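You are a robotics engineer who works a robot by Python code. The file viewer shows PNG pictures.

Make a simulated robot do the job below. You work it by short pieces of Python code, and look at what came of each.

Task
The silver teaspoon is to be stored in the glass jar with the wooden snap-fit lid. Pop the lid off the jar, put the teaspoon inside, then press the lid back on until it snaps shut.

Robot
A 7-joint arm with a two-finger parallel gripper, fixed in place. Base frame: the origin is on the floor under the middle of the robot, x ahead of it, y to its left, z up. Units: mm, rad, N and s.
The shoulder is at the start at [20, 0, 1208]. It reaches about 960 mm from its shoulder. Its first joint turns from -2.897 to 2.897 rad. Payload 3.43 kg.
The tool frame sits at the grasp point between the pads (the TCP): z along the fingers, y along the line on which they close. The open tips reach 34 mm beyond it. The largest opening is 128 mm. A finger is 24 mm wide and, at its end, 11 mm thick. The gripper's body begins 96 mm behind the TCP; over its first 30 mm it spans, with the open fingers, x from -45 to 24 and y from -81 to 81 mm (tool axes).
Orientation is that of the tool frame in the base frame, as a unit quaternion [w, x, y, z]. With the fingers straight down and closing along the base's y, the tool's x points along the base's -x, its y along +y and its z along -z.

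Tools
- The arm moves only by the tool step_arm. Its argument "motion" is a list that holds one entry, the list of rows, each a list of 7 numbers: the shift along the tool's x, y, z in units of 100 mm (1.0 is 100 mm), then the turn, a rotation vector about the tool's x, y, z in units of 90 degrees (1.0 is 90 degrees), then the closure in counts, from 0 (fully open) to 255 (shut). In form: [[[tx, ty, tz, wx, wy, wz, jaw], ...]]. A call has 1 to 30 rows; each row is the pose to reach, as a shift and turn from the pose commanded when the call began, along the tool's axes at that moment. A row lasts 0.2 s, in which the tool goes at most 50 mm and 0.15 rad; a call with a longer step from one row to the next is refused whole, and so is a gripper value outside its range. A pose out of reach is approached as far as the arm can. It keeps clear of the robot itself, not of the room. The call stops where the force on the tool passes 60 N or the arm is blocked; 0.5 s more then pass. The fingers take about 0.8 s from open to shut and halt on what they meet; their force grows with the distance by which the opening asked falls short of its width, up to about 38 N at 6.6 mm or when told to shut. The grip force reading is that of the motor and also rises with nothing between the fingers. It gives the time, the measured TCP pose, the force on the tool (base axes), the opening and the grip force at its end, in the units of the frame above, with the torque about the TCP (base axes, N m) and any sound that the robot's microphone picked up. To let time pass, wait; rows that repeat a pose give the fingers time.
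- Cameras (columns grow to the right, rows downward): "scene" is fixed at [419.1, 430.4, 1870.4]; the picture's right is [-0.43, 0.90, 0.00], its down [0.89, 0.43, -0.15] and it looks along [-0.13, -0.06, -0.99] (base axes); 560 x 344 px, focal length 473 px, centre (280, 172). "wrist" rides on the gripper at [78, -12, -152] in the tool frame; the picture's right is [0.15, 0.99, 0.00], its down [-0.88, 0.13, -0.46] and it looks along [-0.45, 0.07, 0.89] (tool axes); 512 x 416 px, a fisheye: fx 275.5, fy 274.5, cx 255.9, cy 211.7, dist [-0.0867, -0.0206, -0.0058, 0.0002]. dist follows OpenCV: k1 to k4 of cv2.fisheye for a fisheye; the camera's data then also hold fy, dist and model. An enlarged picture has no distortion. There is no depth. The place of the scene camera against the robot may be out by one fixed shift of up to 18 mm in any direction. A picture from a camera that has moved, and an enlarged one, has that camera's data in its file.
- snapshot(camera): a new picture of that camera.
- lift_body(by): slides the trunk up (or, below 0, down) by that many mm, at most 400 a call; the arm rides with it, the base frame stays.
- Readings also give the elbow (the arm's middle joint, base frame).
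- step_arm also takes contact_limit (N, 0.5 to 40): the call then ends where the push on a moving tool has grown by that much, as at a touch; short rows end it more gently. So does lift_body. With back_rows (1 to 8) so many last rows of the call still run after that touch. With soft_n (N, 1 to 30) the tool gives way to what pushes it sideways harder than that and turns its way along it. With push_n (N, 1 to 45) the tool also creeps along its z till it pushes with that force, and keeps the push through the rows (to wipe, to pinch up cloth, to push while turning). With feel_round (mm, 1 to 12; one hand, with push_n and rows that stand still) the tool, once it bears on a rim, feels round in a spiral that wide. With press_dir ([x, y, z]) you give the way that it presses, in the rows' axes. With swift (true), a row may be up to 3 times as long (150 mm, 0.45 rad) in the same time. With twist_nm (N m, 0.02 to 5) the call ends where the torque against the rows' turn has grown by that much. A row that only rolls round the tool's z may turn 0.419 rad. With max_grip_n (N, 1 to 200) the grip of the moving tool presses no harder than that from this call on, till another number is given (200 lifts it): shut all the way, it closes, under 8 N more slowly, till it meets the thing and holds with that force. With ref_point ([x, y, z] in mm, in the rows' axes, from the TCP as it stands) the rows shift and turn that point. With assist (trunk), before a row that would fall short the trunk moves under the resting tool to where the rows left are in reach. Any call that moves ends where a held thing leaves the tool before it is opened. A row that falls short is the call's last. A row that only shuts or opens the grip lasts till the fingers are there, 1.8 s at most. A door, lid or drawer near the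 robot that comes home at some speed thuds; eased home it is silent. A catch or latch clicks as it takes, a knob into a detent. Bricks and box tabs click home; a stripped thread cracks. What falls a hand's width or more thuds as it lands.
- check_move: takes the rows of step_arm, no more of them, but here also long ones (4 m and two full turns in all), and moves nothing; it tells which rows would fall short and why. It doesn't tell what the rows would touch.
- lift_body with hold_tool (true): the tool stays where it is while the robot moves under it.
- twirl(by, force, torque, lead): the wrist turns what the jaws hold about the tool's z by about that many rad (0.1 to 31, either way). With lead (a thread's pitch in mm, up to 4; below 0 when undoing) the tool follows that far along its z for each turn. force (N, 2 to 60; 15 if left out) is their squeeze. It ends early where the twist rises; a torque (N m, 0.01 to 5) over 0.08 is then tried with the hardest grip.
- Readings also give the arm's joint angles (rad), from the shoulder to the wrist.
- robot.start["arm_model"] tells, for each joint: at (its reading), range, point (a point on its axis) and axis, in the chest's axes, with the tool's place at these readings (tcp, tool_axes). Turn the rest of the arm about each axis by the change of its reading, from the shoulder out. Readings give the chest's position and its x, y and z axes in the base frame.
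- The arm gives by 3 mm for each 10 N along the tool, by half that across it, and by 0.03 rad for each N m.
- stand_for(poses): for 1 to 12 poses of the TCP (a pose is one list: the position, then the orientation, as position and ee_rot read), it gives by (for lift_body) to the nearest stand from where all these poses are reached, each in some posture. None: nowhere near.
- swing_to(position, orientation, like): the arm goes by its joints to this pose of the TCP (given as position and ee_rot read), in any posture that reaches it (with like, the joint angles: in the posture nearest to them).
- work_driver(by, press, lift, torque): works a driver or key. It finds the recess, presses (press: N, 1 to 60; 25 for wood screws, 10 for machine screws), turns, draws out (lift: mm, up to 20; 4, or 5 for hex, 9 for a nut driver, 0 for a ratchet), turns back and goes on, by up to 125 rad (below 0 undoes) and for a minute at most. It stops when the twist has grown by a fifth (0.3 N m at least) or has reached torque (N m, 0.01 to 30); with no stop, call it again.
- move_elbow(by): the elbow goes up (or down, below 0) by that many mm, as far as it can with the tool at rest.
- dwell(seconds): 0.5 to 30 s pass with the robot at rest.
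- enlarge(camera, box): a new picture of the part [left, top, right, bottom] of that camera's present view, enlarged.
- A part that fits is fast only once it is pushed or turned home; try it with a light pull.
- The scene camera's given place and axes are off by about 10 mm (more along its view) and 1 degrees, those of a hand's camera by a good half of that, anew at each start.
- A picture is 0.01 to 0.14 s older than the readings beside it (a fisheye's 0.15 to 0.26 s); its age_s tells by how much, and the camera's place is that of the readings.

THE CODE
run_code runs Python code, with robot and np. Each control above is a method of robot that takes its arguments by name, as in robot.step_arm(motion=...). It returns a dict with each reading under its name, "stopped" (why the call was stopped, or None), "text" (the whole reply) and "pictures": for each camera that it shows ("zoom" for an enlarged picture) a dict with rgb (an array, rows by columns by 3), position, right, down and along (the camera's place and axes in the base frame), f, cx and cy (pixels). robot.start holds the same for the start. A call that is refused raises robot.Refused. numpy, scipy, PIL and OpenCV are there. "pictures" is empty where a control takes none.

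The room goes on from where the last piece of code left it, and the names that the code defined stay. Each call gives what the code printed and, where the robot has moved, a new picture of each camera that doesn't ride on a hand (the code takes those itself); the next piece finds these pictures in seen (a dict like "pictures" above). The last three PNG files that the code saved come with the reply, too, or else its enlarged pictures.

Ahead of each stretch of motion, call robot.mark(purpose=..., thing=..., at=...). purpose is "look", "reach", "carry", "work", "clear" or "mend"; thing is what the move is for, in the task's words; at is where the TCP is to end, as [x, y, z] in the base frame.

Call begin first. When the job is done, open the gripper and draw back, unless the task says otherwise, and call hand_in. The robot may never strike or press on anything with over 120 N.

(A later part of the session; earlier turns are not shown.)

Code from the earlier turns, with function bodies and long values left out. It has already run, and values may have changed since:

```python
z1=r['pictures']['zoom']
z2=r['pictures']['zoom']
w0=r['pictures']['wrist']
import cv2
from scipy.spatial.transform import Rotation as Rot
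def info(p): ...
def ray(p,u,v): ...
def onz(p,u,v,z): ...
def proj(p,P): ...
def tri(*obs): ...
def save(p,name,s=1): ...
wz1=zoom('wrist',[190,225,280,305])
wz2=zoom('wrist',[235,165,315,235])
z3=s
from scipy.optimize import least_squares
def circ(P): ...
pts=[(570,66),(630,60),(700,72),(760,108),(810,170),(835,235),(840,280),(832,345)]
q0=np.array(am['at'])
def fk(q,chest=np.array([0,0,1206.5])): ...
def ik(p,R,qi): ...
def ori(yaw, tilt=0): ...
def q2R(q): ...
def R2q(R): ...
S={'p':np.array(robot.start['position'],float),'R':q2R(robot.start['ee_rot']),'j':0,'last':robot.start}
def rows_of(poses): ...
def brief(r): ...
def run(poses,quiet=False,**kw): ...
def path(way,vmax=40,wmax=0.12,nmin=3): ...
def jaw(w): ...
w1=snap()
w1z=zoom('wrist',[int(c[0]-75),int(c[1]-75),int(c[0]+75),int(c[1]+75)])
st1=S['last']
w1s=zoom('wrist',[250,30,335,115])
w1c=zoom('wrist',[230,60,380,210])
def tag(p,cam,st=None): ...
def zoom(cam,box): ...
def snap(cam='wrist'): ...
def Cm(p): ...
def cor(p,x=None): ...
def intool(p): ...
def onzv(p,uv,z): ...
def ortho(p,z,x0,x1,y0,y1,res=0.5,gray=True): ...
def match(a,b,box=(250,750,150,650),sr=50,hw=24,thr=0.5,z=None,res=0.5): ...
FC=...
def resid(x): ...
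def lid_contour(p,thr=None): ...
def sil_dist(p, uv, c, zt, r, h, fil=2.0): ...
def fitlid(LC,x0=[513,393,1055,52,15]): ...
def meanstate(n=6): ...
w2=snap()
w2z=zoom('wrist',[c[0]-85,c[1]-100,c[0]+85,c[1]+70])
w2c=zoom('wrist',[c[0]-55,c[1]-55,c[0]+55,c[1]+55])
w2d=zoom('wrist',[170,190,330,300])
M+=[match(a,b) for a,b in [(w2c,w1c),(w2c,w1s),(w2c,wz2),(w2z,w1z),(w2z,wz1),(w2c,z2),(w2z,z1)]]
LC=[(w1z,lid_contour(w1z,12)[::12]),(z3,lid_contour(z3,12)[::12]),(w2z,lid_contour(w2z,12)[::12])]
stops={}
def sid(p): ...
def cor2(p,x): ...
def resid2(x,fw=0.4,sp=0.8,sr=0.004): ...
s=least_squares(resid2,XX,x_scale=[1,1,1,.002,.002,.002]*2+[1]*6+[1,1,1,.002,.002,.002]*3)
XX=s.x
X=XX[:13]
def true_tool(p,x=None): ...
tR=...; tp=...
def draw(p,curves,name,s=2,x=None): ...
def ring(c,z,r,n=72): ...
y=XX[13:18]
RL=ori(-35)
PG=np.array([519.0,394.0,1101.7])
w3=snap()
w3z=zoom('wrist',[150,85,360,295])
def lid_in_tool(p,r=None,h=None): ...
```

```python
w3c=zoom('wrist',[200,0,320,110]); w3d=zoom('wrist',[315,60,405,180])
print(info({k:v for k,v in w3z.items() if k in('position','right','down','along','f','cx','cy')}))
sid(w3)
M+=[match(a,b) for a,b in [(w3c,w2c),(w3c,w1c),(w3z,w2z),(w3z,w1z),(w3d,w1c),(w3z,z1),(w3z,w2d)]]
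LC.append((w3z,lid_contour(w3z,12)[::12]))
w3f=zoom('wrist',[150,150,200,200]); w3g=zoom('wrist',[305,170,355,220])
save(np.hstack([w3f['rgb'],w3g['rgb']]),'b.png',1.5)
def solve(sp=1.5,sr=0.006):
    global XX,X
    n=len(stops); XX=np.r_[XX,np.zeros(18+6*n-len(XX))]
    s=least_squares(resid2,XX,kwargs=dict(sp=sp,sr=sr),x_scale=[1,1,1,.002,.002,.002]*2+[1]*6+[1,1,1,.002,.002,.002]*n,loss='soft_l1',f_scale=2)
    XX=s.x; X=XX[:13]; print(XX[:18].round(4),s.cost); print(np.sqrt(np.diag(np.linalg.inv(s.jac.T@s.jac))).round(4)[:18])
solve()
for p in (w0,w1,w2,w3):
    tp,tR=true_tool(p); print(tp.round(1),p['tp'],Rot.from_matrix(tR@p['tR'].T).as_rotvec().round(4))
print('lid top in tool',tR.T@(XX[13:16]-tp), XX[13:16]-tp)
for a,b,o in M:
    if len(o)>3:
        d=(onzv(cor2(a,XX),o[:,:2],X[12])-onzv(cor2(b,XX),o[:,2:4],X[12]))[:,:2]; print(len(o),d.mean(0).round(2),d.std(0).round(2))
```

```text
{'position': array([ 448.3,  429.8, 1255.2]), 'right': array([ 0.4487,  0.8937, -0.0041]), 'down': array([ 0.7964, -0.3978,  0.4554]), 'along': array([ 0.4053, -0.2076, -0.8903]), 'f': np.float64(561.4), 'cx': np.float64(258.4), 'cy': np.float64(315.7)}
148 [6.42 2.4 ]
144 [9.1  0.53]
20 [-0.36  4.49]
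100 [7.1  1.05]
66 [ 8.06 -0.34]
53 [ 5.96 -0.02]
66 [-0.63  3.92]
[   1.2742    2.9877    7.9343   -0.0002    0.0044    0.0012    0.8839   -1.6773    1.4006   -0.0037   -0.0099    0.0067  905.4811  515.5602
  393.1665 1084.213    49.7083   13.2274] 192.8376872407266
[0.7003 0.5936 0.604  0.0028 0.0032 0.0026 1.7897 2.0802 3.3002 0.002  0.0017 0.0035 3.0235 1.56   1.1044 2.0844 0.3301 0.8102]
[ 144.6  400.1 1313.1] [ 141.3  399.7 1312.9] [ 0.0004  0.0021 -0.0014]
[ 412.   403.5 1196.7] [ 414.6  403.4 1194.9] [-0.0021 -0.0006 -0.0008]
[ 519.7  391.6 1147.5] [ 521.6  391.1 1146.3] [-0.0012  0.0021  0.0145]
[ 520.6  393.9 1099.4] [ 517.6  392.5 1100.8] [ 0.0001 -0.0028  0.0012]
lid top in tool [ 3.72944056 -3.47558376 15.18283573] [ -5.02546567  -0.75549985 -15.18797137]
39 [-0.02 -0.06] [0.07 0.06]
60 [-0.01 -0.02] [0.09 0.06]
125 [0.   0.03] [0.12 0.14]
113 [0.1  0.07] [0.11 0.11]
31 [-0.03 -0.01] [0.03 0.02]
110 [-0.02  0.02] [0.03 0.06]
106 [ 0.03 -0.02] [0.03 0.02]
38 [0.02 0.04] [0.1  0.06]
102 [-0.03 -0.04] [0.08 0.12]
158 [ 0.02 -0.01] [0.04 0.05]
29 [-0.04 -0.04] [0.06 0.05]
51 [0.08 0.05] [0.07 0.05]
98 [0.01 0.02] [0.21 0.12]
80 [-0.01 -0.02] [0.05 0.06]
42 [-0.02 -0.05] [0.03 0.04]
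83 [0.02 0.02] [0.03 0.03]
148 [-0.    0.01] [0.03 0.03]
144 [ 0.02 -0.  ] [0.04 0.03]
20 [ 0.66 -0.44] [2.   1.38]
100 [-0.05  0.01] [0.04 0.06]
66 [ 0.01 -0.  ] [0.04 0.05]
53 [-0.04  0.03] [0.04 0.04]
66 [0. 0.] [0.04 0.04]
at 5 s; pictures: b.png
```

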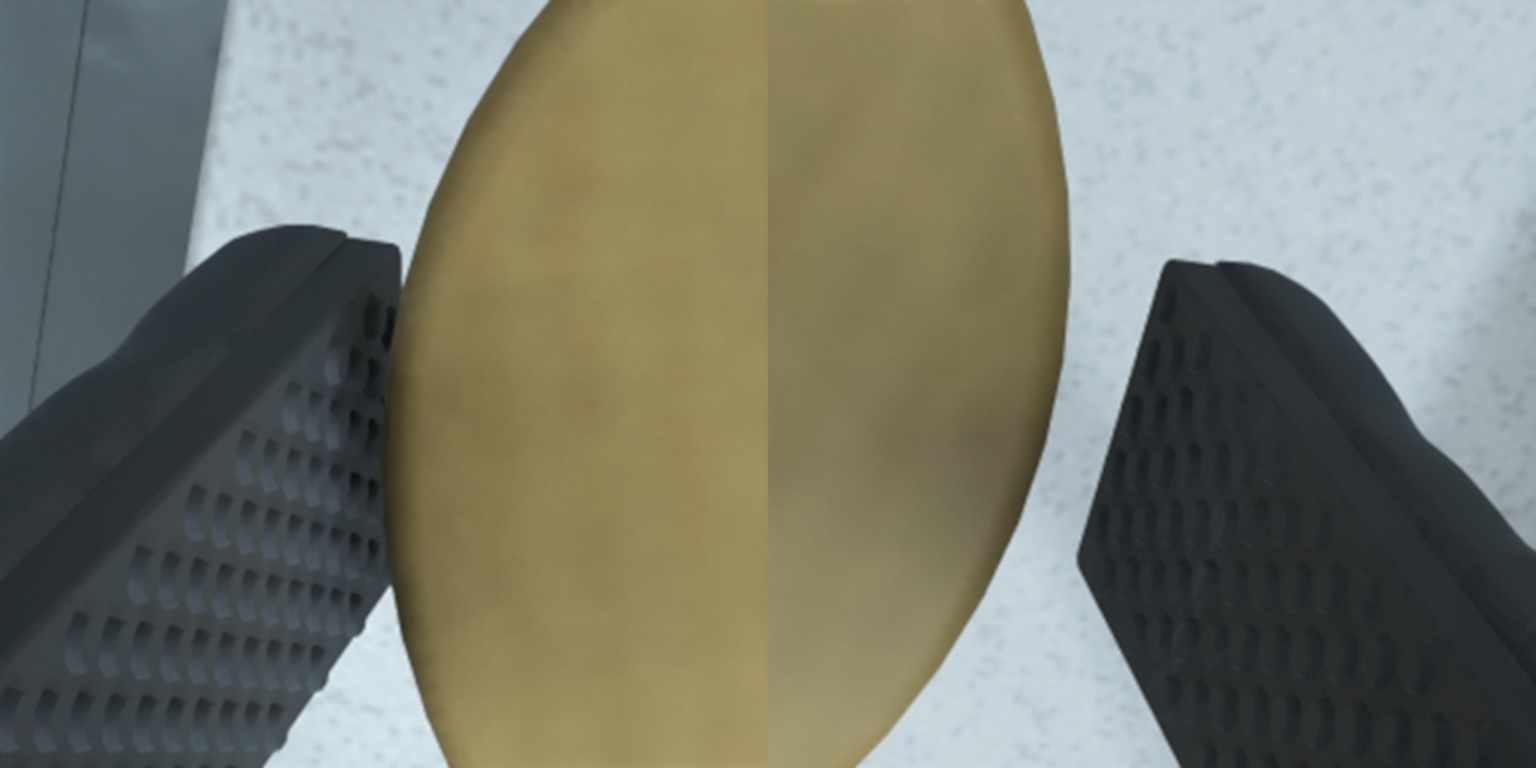

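```python
M=[m for m in M if not (m[0] is w3z and m[1] is w2z)]
solve()
Q=[q0,[-0.937, 0.555, -0.227, 1.267, 0.124, 1.34, 0.974],[-0.81, 0.829, -0.316, 0.951, 0.234, 1.395, 1.162],S['last']['joint angles']]
def jac(q):
    q=np.array(q,float); p,R,_=fk(q); J=[]
    for i in range(7):
        d=np.zeros(7); d[i]=1e-5; a,b,_=fk(q+d); J.append(np.r_[a-p,Rot.from_matrix(b@R.T).as_rotvec()]/1e-5)
    return np.array(J).T
for p,q in zip((w0,w1,w2,w3),Q):
    tp,tR=true_tool(p); e=np.r_[tp-p['tp'],Rot.from_matrix(tR@p['tR'].T).as_rotvec()]
    print(e.round(4),(np.linalg.pinv(jac(q))@e).round(4), (fk(np.array(q))[0]-p['tp']).round(1))
print('lid top in tool',tR.T@(XX[13:16]-tp), XX[13:16]-tp)
print(S['last']['text']); print(st1['chest position'])
```

```text
[   1.3484    2.9573    7.9356   -0.0004    0.004     0.0014    0.8911   -1.9099   -1.2256   -0.004    -0.0099    0.0072  903.0913  516.4419
  393.0581 1082.8089   49.9583   13.3234] 49.56808170290614
[0.6988 0.5935 0.604  0.0028 0.0032 0.0026 1.7855 2.0394 2.9204 0.002  0.0017 0.0035 2.674  1.5617 1.0985 1.8952 0.2921 0.8094]
[ 1.9525  0.4557  0.6434  0.0006  0.0023 -0.0016] [ 0.0034  0.0029 -0.0026 -0.0052  0.0028  0.0024 -0.0046] [-0.3 -0.7 -0.3]
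[-2.6602  0.1165  1.7197 -0.0018 -0.0007 -0.0009] [-0.0053 -0.0057 -0.0006  0.0043 -0.0027  0.002   0.0059] [ 0.8 -0.5  0.3]
[-1.356   0.5925  0.8587 -0.001   0.0019  0.0143] [-0.0007 -0.0014  0.0028 -0.0005 -0.0023  0.0034 -0.0113] [-0.5  0.  -0.6]
[ 3.5876  1.4303 -1.9769  0.0006 -0.0029  0.0011] [ 0.0039  0.0123  0.0006 -0.0173  0.0007  0.002  -0.0009] [-0.1  1.7  0. ]
lid top in tool [ 3.43281316 -3.41637971 16.00900183] [ -4.74568057  -0.87224879 -16.01417623]
t: 5.3
position: [517.6, 392.5, 1100.8]
ee_rot: [0.0, 0.302, 0.953, -0.002]
wrist_force: [-0.6, 0.0, 0.5]
wrist_torque: [-0.01, -0.03, 0.0]
gripper_width: 113.3
grip_force: 0.0
joint angles: [-0.822, 0.85, -0.305, 1.042, 0.237, 1.283, 1.159]
elbow: [224.6, 206.5, 1417.3]
joints allow a turn about the tool's z of: [2.094, -4.538]
trunk travel left (down, up): [-271.0, 53.0]
chest position: [-0.0, 0.2, 1206.0]
chest axes: [[1.0, 0.0, 0.0], [0.0, 1.0, 0.0], [0.0, 0.0, 1.0]]
[0.1, 0.2, 1206.5]
at 5 s; pictures: none, as the robot has not moved
```

```python
PG=S['p']+[-3.5,-0.7,6.0]
robot.mark(purpose='reach',thing='wooden lid of the glass jar',at=PG.tolist())
r=run(path([(PG,RL,jaw(114))],vmax=5,nmin=2))
w4z=zoom('wrist',[150,85,360,295]); save(w4z,'b.png',2)
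print(lid_in_tool(w3z),lid_in_tool(w4z))
```

```text
{'t': 6.1, 'stopped': None, 'position': [515.2, 391.9, 1106.7], 'ee_rot': [0.0, 0.302, 0.953, -0.002], 'wrist_force': [0.3, 0.7, -0.1], 'wrist_torque': [-0.04, -0.02, -0.01], 'gripper_width': 113.3, 'grip_force': 0.1, 'joint angles': [-0.826, 0.834, -0.307, 1.052, 0.234, 1.29, 1.161]}
  > joints allow a turn about the tool's z of: [2.094, -4.538]
  cmd [ 515.5  393.3 1107.7]
(array([ 3.36, -3.46, 16.21]), np.float64(0.12)) (array([ 1.92, -1.32, 21.85]), np.float64(0.15))
at 6 s; pictures: scene, b.png
```

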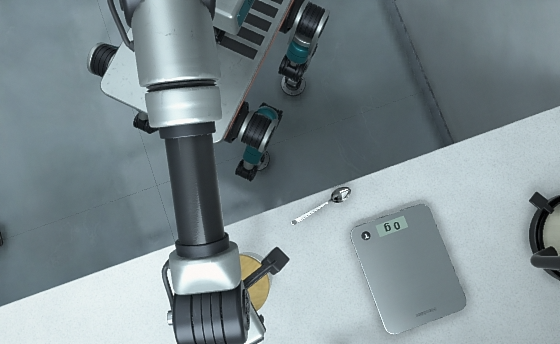

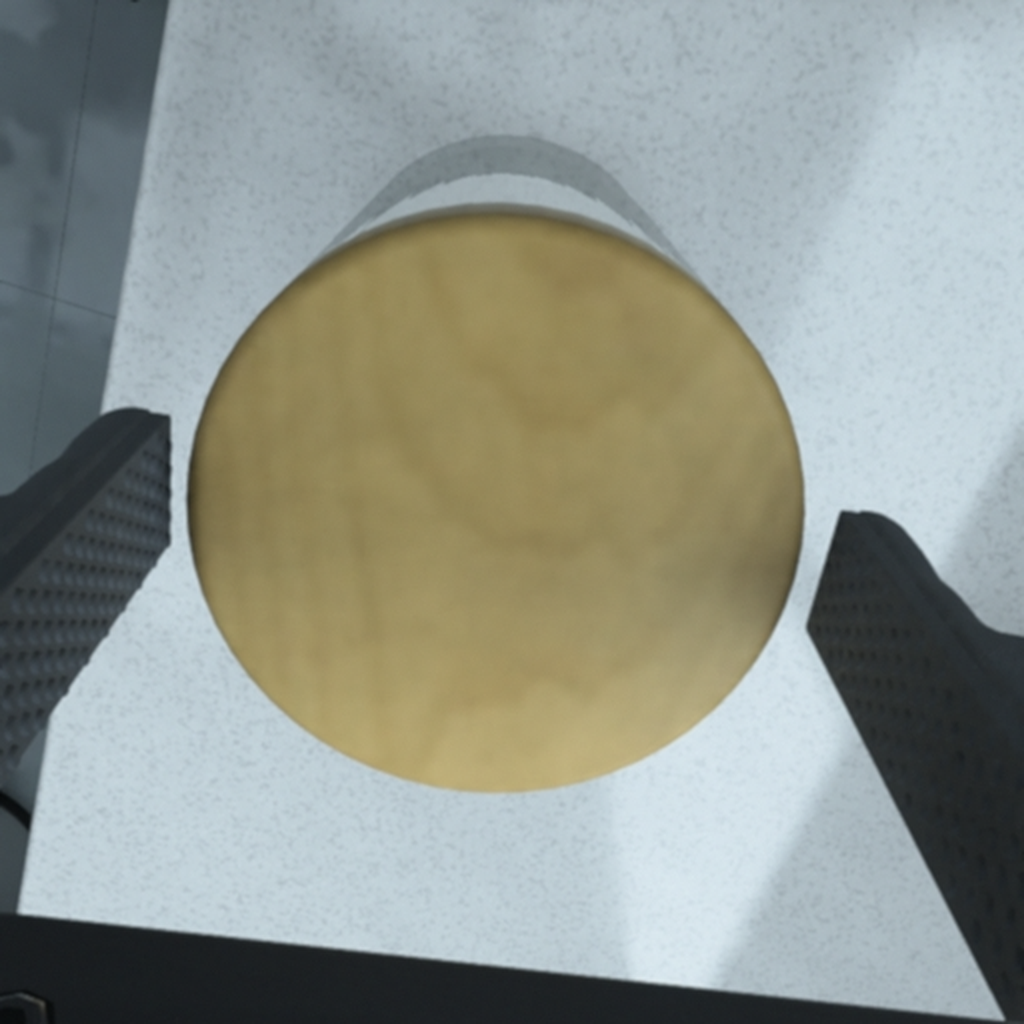

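```python
PG=S['p']+[-1.5,-0.3,1.2]
robot.mark(purpose='reach',thing='wooden lid of the glass jar',at=PG.tolist())
r=run([(PG,RL,jaw(108)),(PG,RL,jaw(102)),(PG,RL,jaw(90))])
w5z=zoom('wrist',[150,85,360,295]); save(w5z,'b.png',2); w5c=zoom('wrist',[200,0,320,110])
print(lid_in_tool(w5z))
```

```text
{'t': 7.0, 'stopped': None, 'position': [513.0, 392.4, 1109.6], 'ee_rot': [0.0, 0.302, 0.953, -0.002], 'wrist_force': [0.8, 0.1, -1.1], 'wrist_torque': [0.0, 0.02, -0.05], 'gripper_width': 98.7, 'grip_force': 34.1, 'joint angles': [-0.829, 0.827, -0.309, 1.061, 0.232, 1.286, 1.162]}
  > mean force: [0.5, 0.14, 0.04]
  > joints allow a turn about the tool's z of: [2.094, -4.538]
  cmd [ 514.   393.  1108.9]
(array([-0.31,  0.48, 24.32]), np.float64(0.13))
at 7 s; pictures: scene, b.png
```

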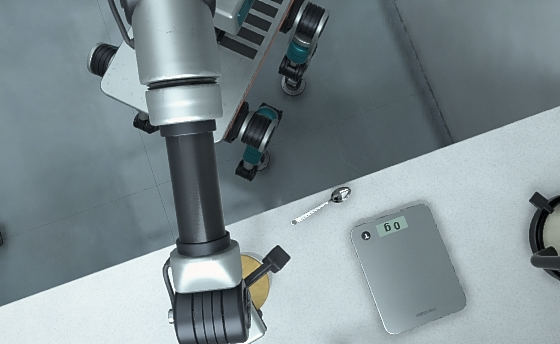

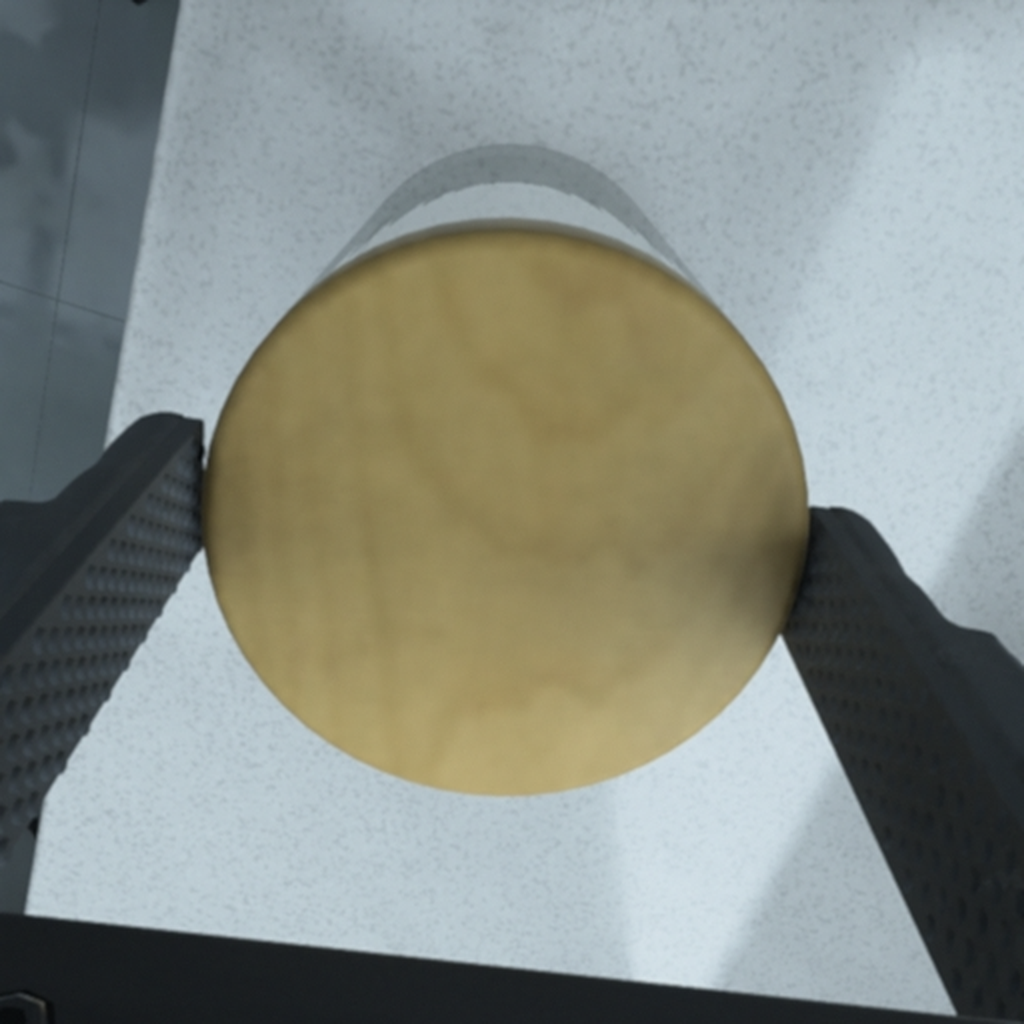

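```python
st5=S['last']; JL=jaw(88)
robot.mark(purpose='work',thing='wooden lid of the glass jar',at=(PG+[0,0,9]).tolist())
r=run([(PG+[0,0,d],RL,JL) for d in (1,2.5,4,5.5,7,9)])
w6z=zoom('wrist',[150,85,360,295]); save(w6z,'b.png',2)
print(lid_in_tool(w6z))
```

```text
{'t': 8.8, 'stopped': None, 'position': [513.2, 393.2, 1118.1], 'ee_rot': [0.0, 0.302, 0.953, -0.002], 'wrist_force': [0.6, 0.2, 0.0], 'wrist_torque': [-0.01, -0.02, -0.01], 'gripper_width': 98.7, 'grip_force': 34.8, 'joint angles': [-0.827, 0.822, -0.309, 1.045, 0.23, 1.307, 1.164]}
  > joints allow a turn about the tool's z of: [2.094, -4.538]
  > heard: pop
  cmd [ 514.   393.  1117.9]
(array([-0.33,  0.22, 24.35]), np.float64(0.14))
at 9 s; pictures: scene, b.png
```

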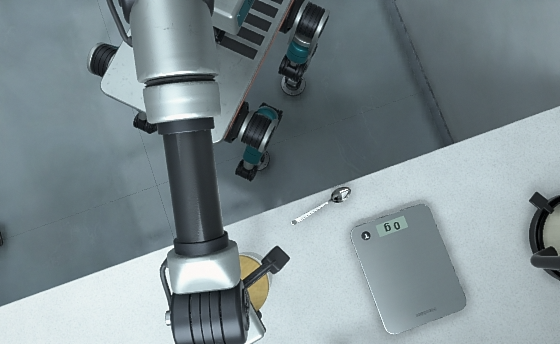

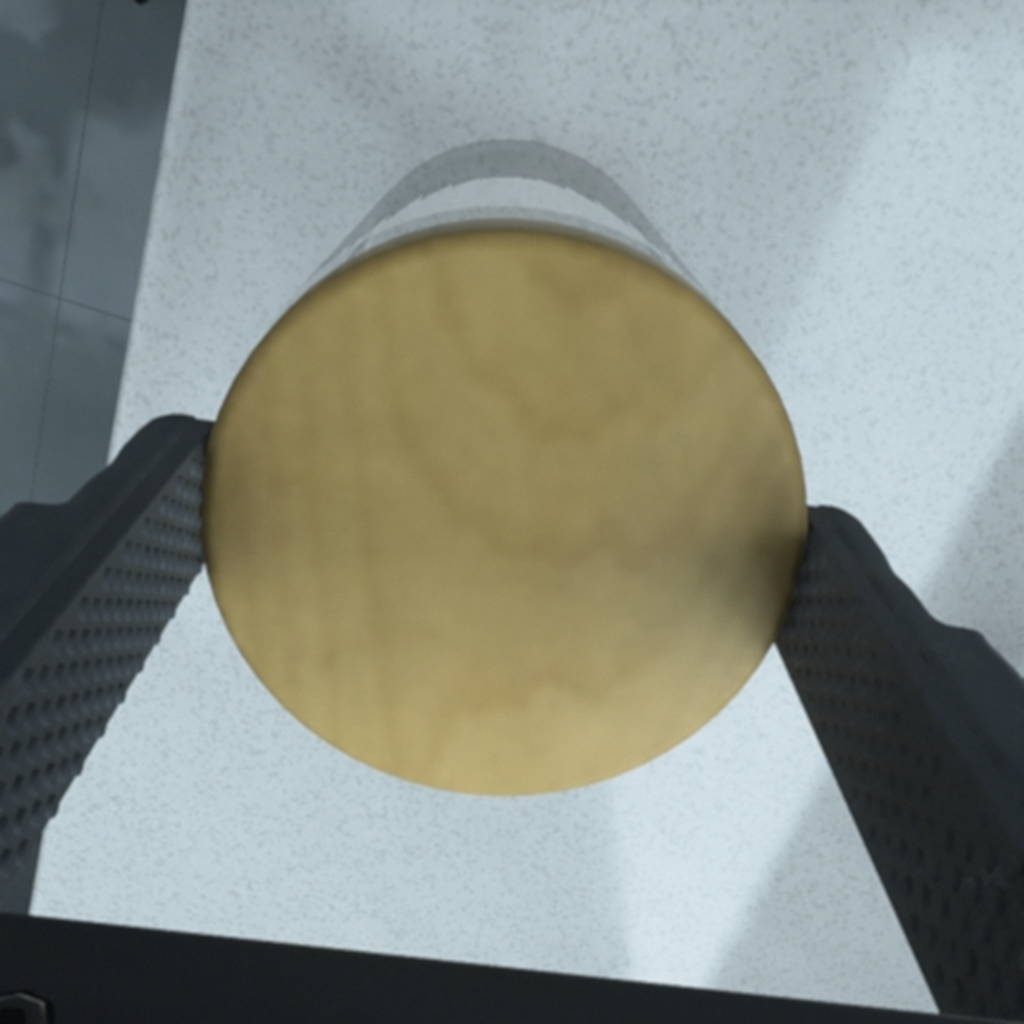

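```python
PL=np.array([655.,265.,950.])
ps=path([(PG+[2,-2,42],RL,JL),([570,340,1165],RL,JL),([640,279,1115],RL,JL),([655,265,1040],RL,JL),([655,265,978],RL,JL)],vmax=35)
print(len(ps)); print(np.array([p[0] for p in ps]).round())
print(robot.check_move(motion=[rows_of(ps+[([655,265,935],RL,JL)])])['text'])
robot.mark(purpose='carry',thing='wooden lid of the glass jar',at=PL.tolist())
r=run(ps)
w7=snap(); save(w7,'a.png',2)
w7z=zoom('wrist',[150,85,360,295]); print(lid_in_tool(w7z))
zj=zoom('scene',[200,245,280,325]); save(zj,'b.png',2)
```

```text
16
[[ 514.  393. 1124.]
 [ 515.  392. 1140.]
 [ 517.  390. 1153.]
 [ 532.  376. 1160.]
 [ 557.  352. 1164.]
 [ 578.  332. 1164.]
 [ 601.  313. 1155.]
 [ 621.  295. 1139.]
 [ 637.  282. 1121.]
 [ 646.  274. 1100.]
 [ 652.  268. 1071.]
 [ 655.  265. 1042.]
 [ 655.  265. 1017.]
 [ 655.  265.  996.]
 [ 655.  265.  983.]
 [ 655.  265.  978.]]
every row is in reach
{'t': 12.4, 'stopped': None, 'position': [654.2, 265.8, 976.5], 'ee_rot': [0.0, 0.302, 0.953, -0.002], 'wrist_force': [0.9, -0.4, -0.3], 'wrist_torque': [-0.01, -0.01, -0.03], 'gripper_width': 98.7, 'grip_force': 34.5, 'joint angles': [-0.489, 1.189, -0.265, 0.737, 0.258, 1.241, 0.915]}
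  > joints allow a turn about the tool's z of: [2.269, -4.189]
  cmd [655. 265. 978.]
(array([-0.03,  0.14, 24.07]), np.float64(0.11))
at 12 s; pictures: scene, a.png, b.png
```

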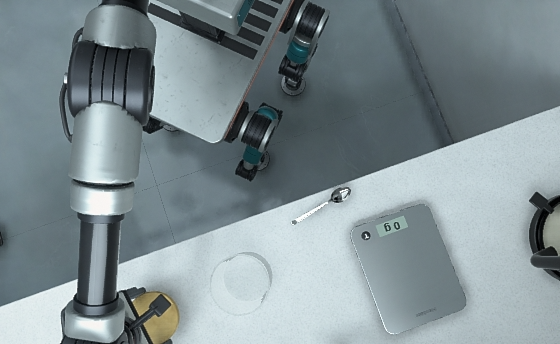

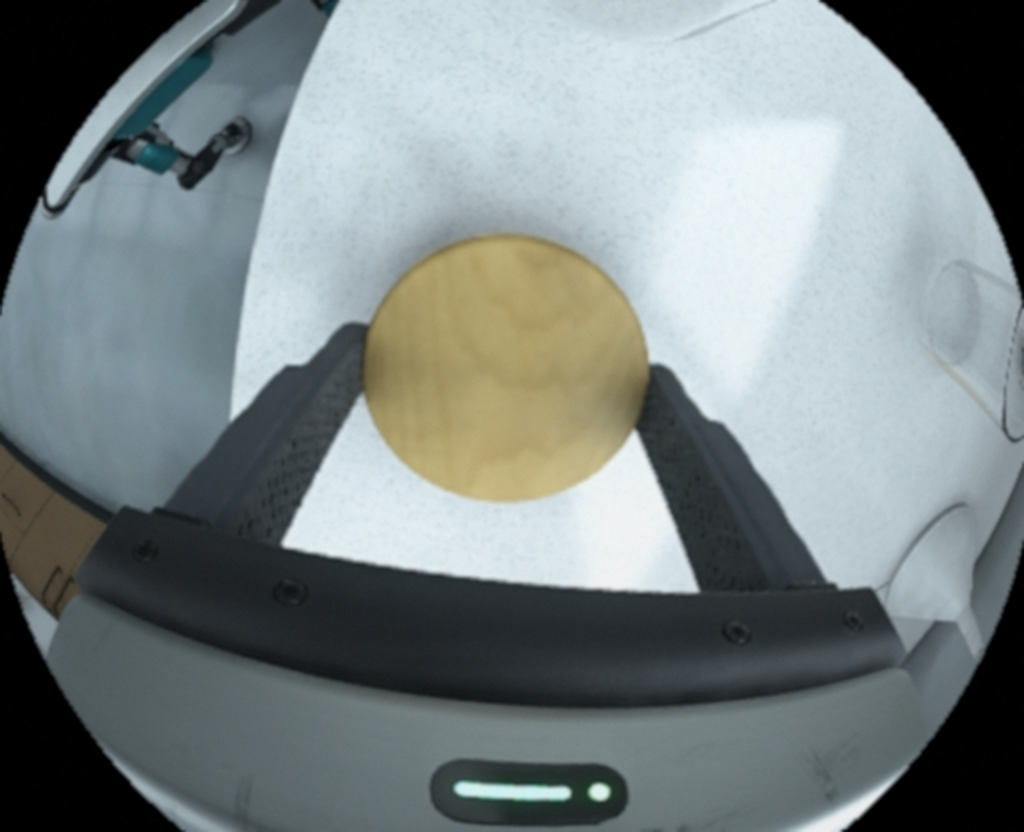

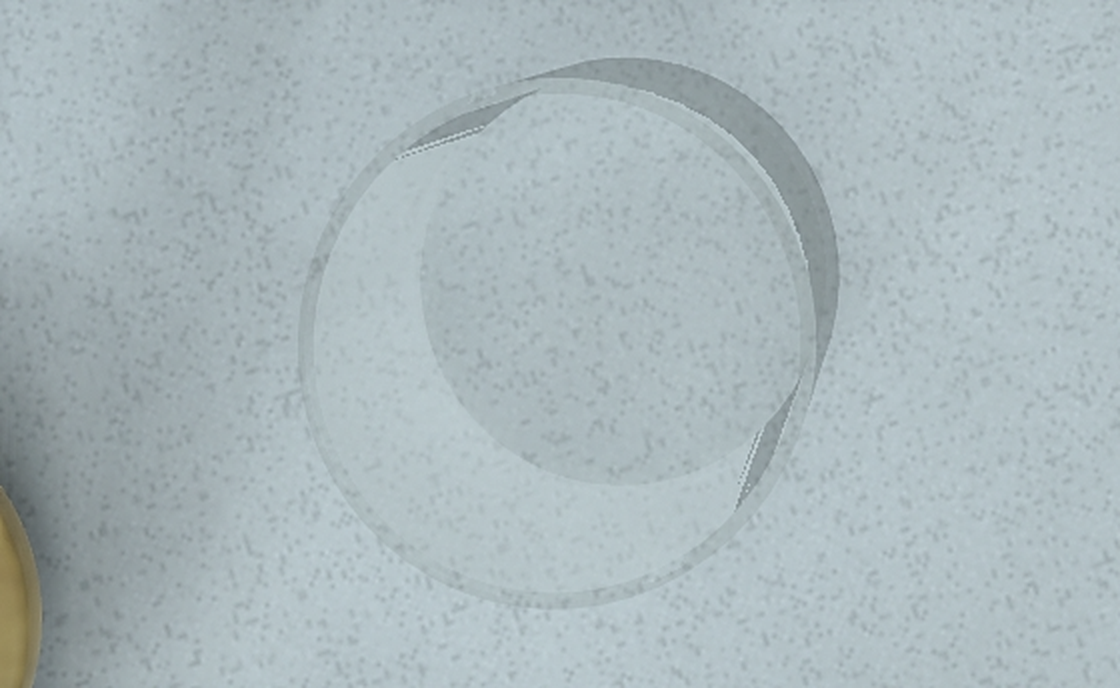

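```python
robot.mark(purpose='carry',thing='wooden lid of the glass jar',at=[655,265,948])
r=run([([655,265,z],RL,JL) for z in (973,968,964,961,958,955,952,949,946,943,940,937,934)],contact_limit=3)
w8z=zoom('wrist',[150,85,360,295]); print(lid_in_tool(w8z)); save(w8z,'a.png',2)
zl=zoom('scene',[110,280,200,344]); save(zl,'b.png',2)
```

```text
{'t': 14.6, 'stopped': "stopped in row 9: the force on the tool changed by as much as was asked; the commanded pose now lies on the row's line, as far along as the tool got", 'position': [652.8, 263.9, 954.8], 'ee_rot': [0.0, 0.302, 0.953, -0.002], 'wrist_force': [0.8, -0.5, 0.8], 'wrist_torque': [-0.02, 0.02, 0.03], 'gripper_width': 98.7, 'grip_force': 34.6, 'joint angles': [-0.489, 1.215, -0.26, 0.75, 0.26, 1.203, 0.913]}
  > joints allow a turn about the tool's z of: [2.269, -4.189]
  > stopped in row 9: the force on the tool changed by as much as was asked; the commanded pose now lies on the row's line, as far along as the tool got
  cmd [652.8 263.9 954.8]
(array([-0.1 ,  0.15, 24.13]), np.float64(0.12))
at 15 s; pictures: scene, a.png, b.png
```

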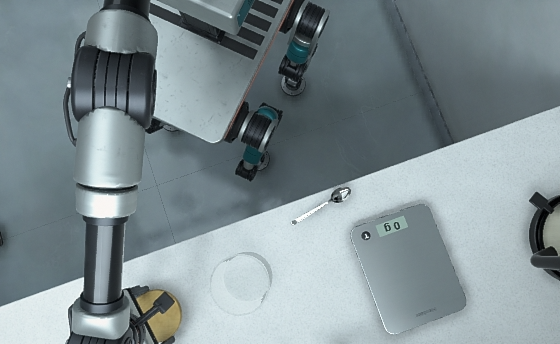

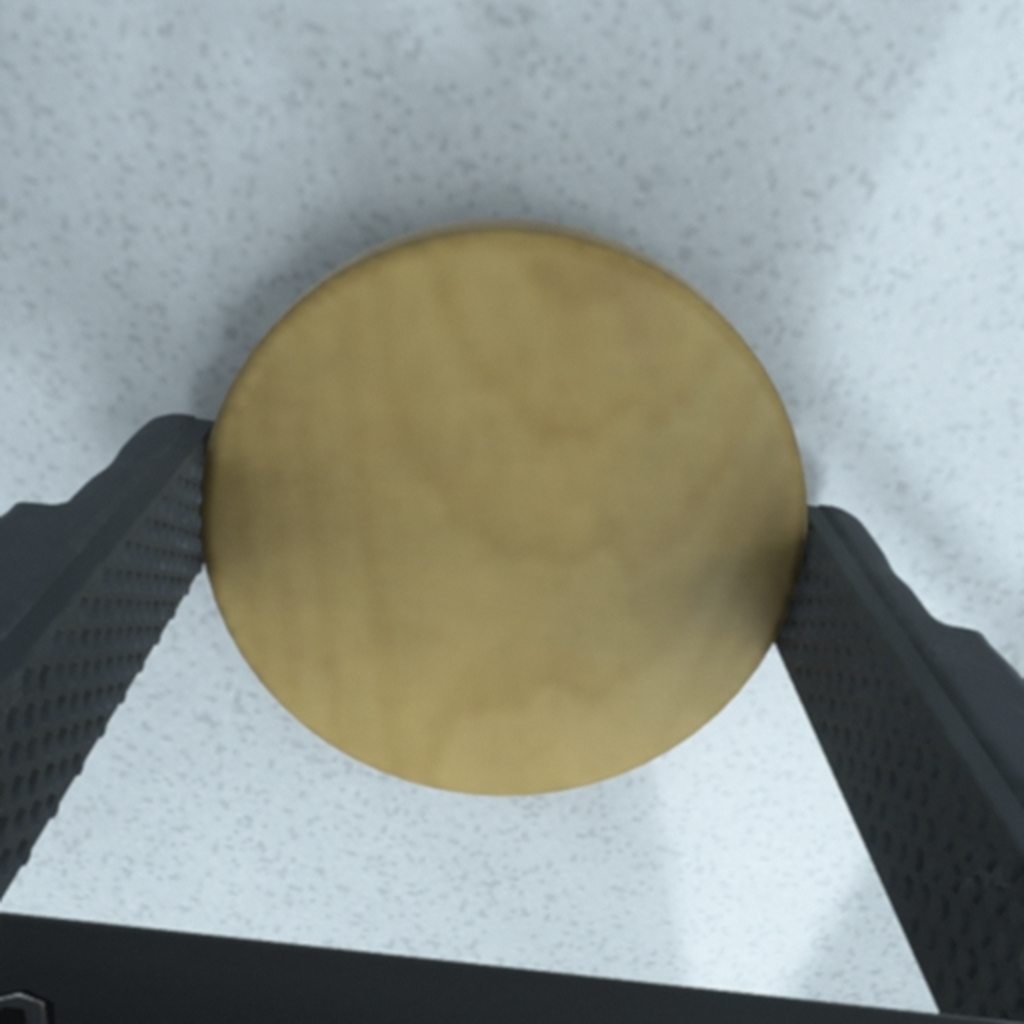

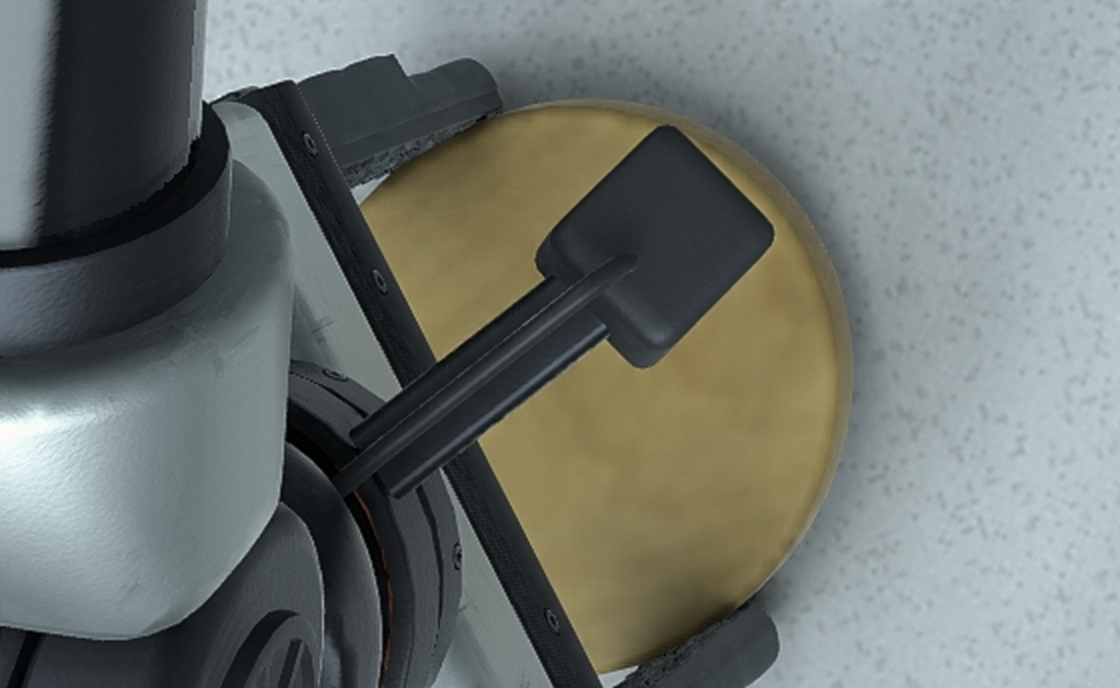

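```python
S['p']=np.array([655,265,954.8]); S['R']=RL; PLID=S['p'].copy(); st8=S['last']
C=lambda p: cor2(p,XX)
H,e=tri((C(w1s),250/2-.25,981/2-.25),(C(wz2),198/2-.25,808/2-.25),(C(z2),134,253),(C(w2c),372/2-.25,527/2-.25)); print('H',H,e)
B,e=tri((C(w1s),642/2-.25,220/2-.25),(C(wz2),755/2-.25,302/2-.25),(C(z2),390,104)); print('B',B,e)
d=(H-B); d[2]=0; L=np.linalg.norm(d); d/=L; n=np.array([-d[1],d[0],0]); print(L,d,np.degrees(np.arctan2(d[1],d[0])))
def onplane(p,u,v,P0,n):
    o,dd=ray(p,u,v); return o+dd*((P0-o)@n)/(dd@n)
for u,v in [(562,490),(545,507),(520,532),(495,552),(460,581),(420,614),(380,648),(330,692),(280,736),(230,782)]:
    P=onplane(C(wz2),u/2-.25,v/2-.25,B,n); print(round((P-B)@d,1),round(P[2]-X[12],1))
# rectified top views of spoon
def rect(p,O,e1,e2,a0,a1,b0,b1,res=0.15):
    A,Bb=np.meshgrid(np.arange(a0,a1,res),np.arange(b0,b1,res)); P=O+A[...,None]*e1+Bb[...,None]*e2
    uv=proj(p,P.reshape(-1,3)).reshape(A.shape+(2,)).astype(np.float32); im=cv2.remap(p['rgb'],uv[...,0],uv[...,1],cv2.INTER_CUBIC)
    for a in range(int(np.ceil(a0/10)*10),int(a1),10):
        for b in range(int(np.ceil(b0/10)*10),int(b1),10): cv2.circle(im,(int((a-a0)/res),int((b-b0)/res)),1,(255,0,0) if b else (0,255,0),-1)
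    return im
O=np.array([B[0],B[1],X[12]+8])
save(np.vstack([rect(C(w1s),O,d,-n,-10,150,-22,22),rect(C(z2),O,d,-n,-10,150,-22,22),rect(C(wz2),O-[0,0,8],d,np.array([0,0,-1.]),-10,150,-45,25)]),'a.png')
print('rim outer',circ([onz(C(zj),u/2-.25,v/2-.25,1069.5) for u,v in [(298,345),(817,345),(557,77),(557,610)]]))
print('rim inner',circ([onz(C(zj),u/2-.25,v/2-.25,1069.5) for u,v in [(314,345),(801,345),(557,93),(557,594)]]))
for z in (903,908): print('floor',circ([onz(C(zj),u/2-.25,v/2-.25,z) for u,v in [(420,275),(630,485),(840,275),(630,57),(480,425)]]))
```

```text
H [382.88112201 427.49510798 905.77223478] [0.762257741226686, 0.49474008537086506, 0.5036957222755251, 0.20517936823275781]
B [267.32860885 507.03620604 912.80607902] [0.4703680908578801, 0.10417366365880082, 0.41011936354356565]
140.28246353699694 [ 0.82371317 -0.56700671  0.        ] -34.541757157780815
46.6 11.8
50.9 12.1
57.1 12.6
63.2 11.2
71.9 9.7
82.0 7.9
92.3 6.4
105.4 5.2
118.7 3.8
132.2 3.3
rim outer (array([515.52112775, 393.07006706]), np.float64(50.19585869183557), np.float64(0.05549587038010758))
rim inner (array([515.56733414, 393.09627939]), np.float64(47.14140621936252), np.float64(0.09259669455561263))
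floor (array([514.10942471, 393.47528394]), np.float64(49.096001407237424), np.float64(0.16913261554727035))
floor (array([513.60918315, 393.66618393]), np.float64(48.84263996479747), np.float64(0.16825980142371935))
at 15 s; pictures: a.png
```

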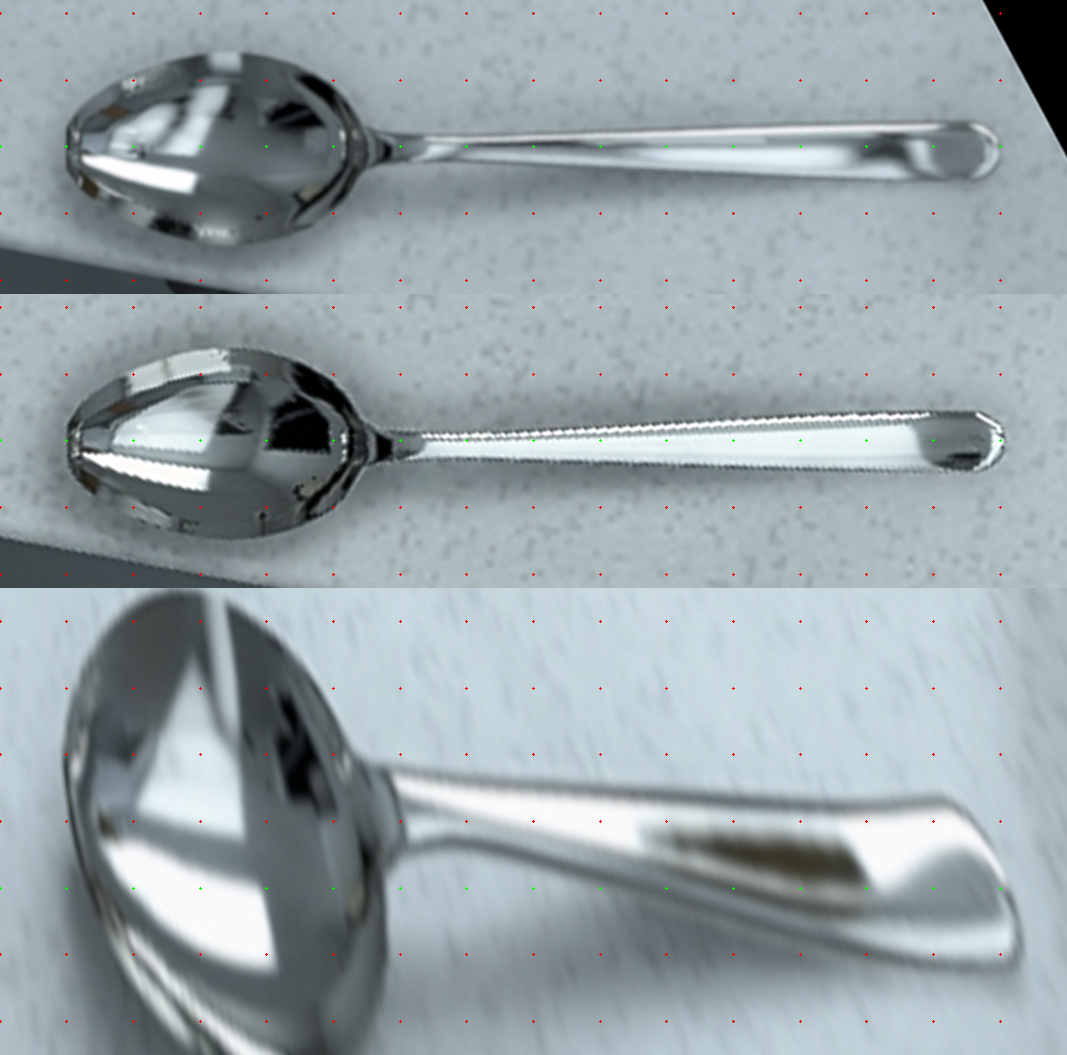

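```python
JC=np.array([515.8,393.1]); ZR=1069.5; ZC=X[12]
def boxpts(x0,x1,y0,y1,z0,z1,st=6):
    g=[np.linspace(a,b,max(2,int((b-a)/st)+1)) for a,b in ((x0,x1),(y0,y1),(z0,z1))]; return np.stack(np.meshgrid(*g),-1).reshape(-1,3)
def hand(w):
    f=np.vstack([boxpts(-12,12,w/2,w/2+11,20,34),boxpts(-12,12,w/2,w/2+22,-96,20)])
    return {'fing':np.vstack([f,f*[1,-1,1]]),'body':np.vstack([boxpts(-45,24,-81,81,-126,-96),boxpts(-55,55,-85,85,-240,-126,12)]),'cam':boxpts(55,102,-30,10,-185,-135)}
def clear(ps):
    out={}
    for p,R,j in ps:
        for k,P in hand(128*(1-j/255)).items():
            W=P@R.T+p; rr=np.linalg.norm(W[:,:2]-JC,axis=1); dj=np.hypot(np.maximum(np.abs(rr-48.7)-1.6,0),np.maximum(W[:,2]-ZR,0)).min()
            o=out.setdefault(k,[1e9,1e9]); o[0]=round(min(o[0],dj),1); o[1]=round(min(o[1],W[:,2].min()-ZC),1)
    return out
RS=ori(-34.5,-55)
def tcp_for(s,h): return np.array([B[0],B[1],ZC+h])+d*s-RS@np.array([12,0,34.])
PS=tcp_for(69,2); print(PS)
JO=jaw(116); JS=jaw(30)
S0=dict(S); S['j']=JO
ps=path([([653,266,1010],RL,JO),([615,280,1110],ori(-35,-5),jaw(90)),([500,345,1150],ori(-35,-22),jaw(50)),([350,445,1075],ori(-34.5,-45),JS),(tcp_for(69,24),RS,JS)],vmax=45,wmax=0.13)
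ps=[(S['p'],RL,JO)]+ps
print(len(ps),clear(ps)); chk=robot.check_move(motion=[rows_of(ps+[(PS,RS,JS)])])['text']; print(chk)
q=np.array(S['last']['joint angles'])
for p,R,j in ps[::3]+ps[-1:]:
    q,e=ik(p,R,q); print(p.round(),q.round(2),round(e,1))
print(fk(q)[2].round())
```

```text
[306.88433197 479.78929194 934.42272507]
21 {'fing': [np.float64(33.0), np.float64(17.7)], 'body': [np.float64(83.0), np.float64(80.5)], 'cam': [np.float64(41.8), np.float64(47.2)]}
every row is in reach
[655. 265. 955.] [-0.49  1.22 -0.26  0.74  0.26  1.21  0.91] 0.0
[ 654.  266. 1000.] [-0.49  1.15 -0.27  0.74  0.25  1.27  0.92] 0.0
[ 620.  278. 1105.] [-0.6   0.91 -0.32  0.92  0.19  1.3   0.97] 0.0
[ 524.  331. 1148.] [-0.98  0.66 -0.44  1.32 -0.05  1.11  1.27] 0.0
[ 420.  396. 1128.] [-1.41  0.67 -0.56  1.49 -0.29  1.06  1.69] 0.0
[ 342.  451. 1064.] [-1.65  0.9  -0.6   1.44 -0.36  1.13  1.99] 0.0
[311. 476. 979.] [-1.7   1.15 -0.59  1.3  -0.35  1.18  2.14] 0.0
[307. 480. 956.] [-1.7   1.22 -0.58  1.26 -0.35  1.19  2.17] 0.0
[[  20.    0. 1056.]
 [  20.    0. 1206.]
 [   7.  100. 1244.]
 [  -7.  348. 1303.]
 [  33.  446. 1252.]
 [ 137.  596. 1100.]
 [ 185.  564. 1060.]]
at 15 s; pictures: scene
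```

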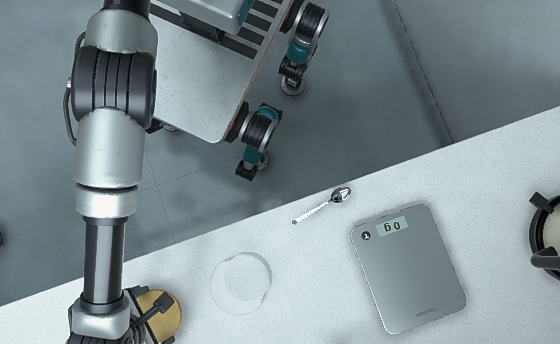

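```python
robot.mark(purpose='clear',thing='wooden lid of the glass jar',at=S['p'].tolist())
r=run(ps[:1])
robot.mark(purpose='reach',thing='silver teaspoon',at=PS.tolist())
r=run(ps[1:]+ps[-1:])
w9=snap(); save(w9,'a.png',2)
c=proj(cor(w9),B+d*60)[0]; print(c)
w9z=zoom('wrist',[c[0]-70,c[1]-70,c[0]+70,c[1]+70]); save(w9z,'b.png',2)
zs=zoom('scene',[275,140,395,245]); save(zs,'c.png',2)
zl2=zoom('scene',[110,280,200,344])
```

```text
{'t': 15.2, 'stopped': None, 'position': [652.7, 263.9, 954.7], 'ee_rot': [0.0, 0.302, 0.953, -0.002], 'wrist_force': [-0.2, -0.4, 0.2], 'wrist_torque': [-0.01, -0.05, 0.02], 'gripper_width': 115.5, 'grip_force': 0.1, 'joint angles': [-0.489, 1.215, -0.26, 0.75, 0.26, 1.203, 0.913]}
  > mean force: [-0.1, 0.27, 0.04]
  > joints allow a turn about the tool's z of: [2.269, -4.189]
  cmd [655.  265.  954.8]
{'t': 19.7, 'stopped': None, 'position': [305.9, 478.7, 957.2], 'ee_rot': [0.439, 0.264, 0.848, -0.137], 'wrist_force': [0.4, 0.8, 0.1], 'wrist_torque': [-0.01, 0.01, 0.02], 'gripper_width': 29.8, 'grip_force': 0.0, 'joint angles': [-1.707, 1.211, -0.578, 1.262, -0.349, 1.189, 2.166]}
  > joints allow a turn about the tool's z of: [0.873, -5.585]
  cmd [306.9 479.8 956.4]
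[260.79509143 148.14816463]
at 20 s; pictures: scene, a.png, b.png, c.png
```

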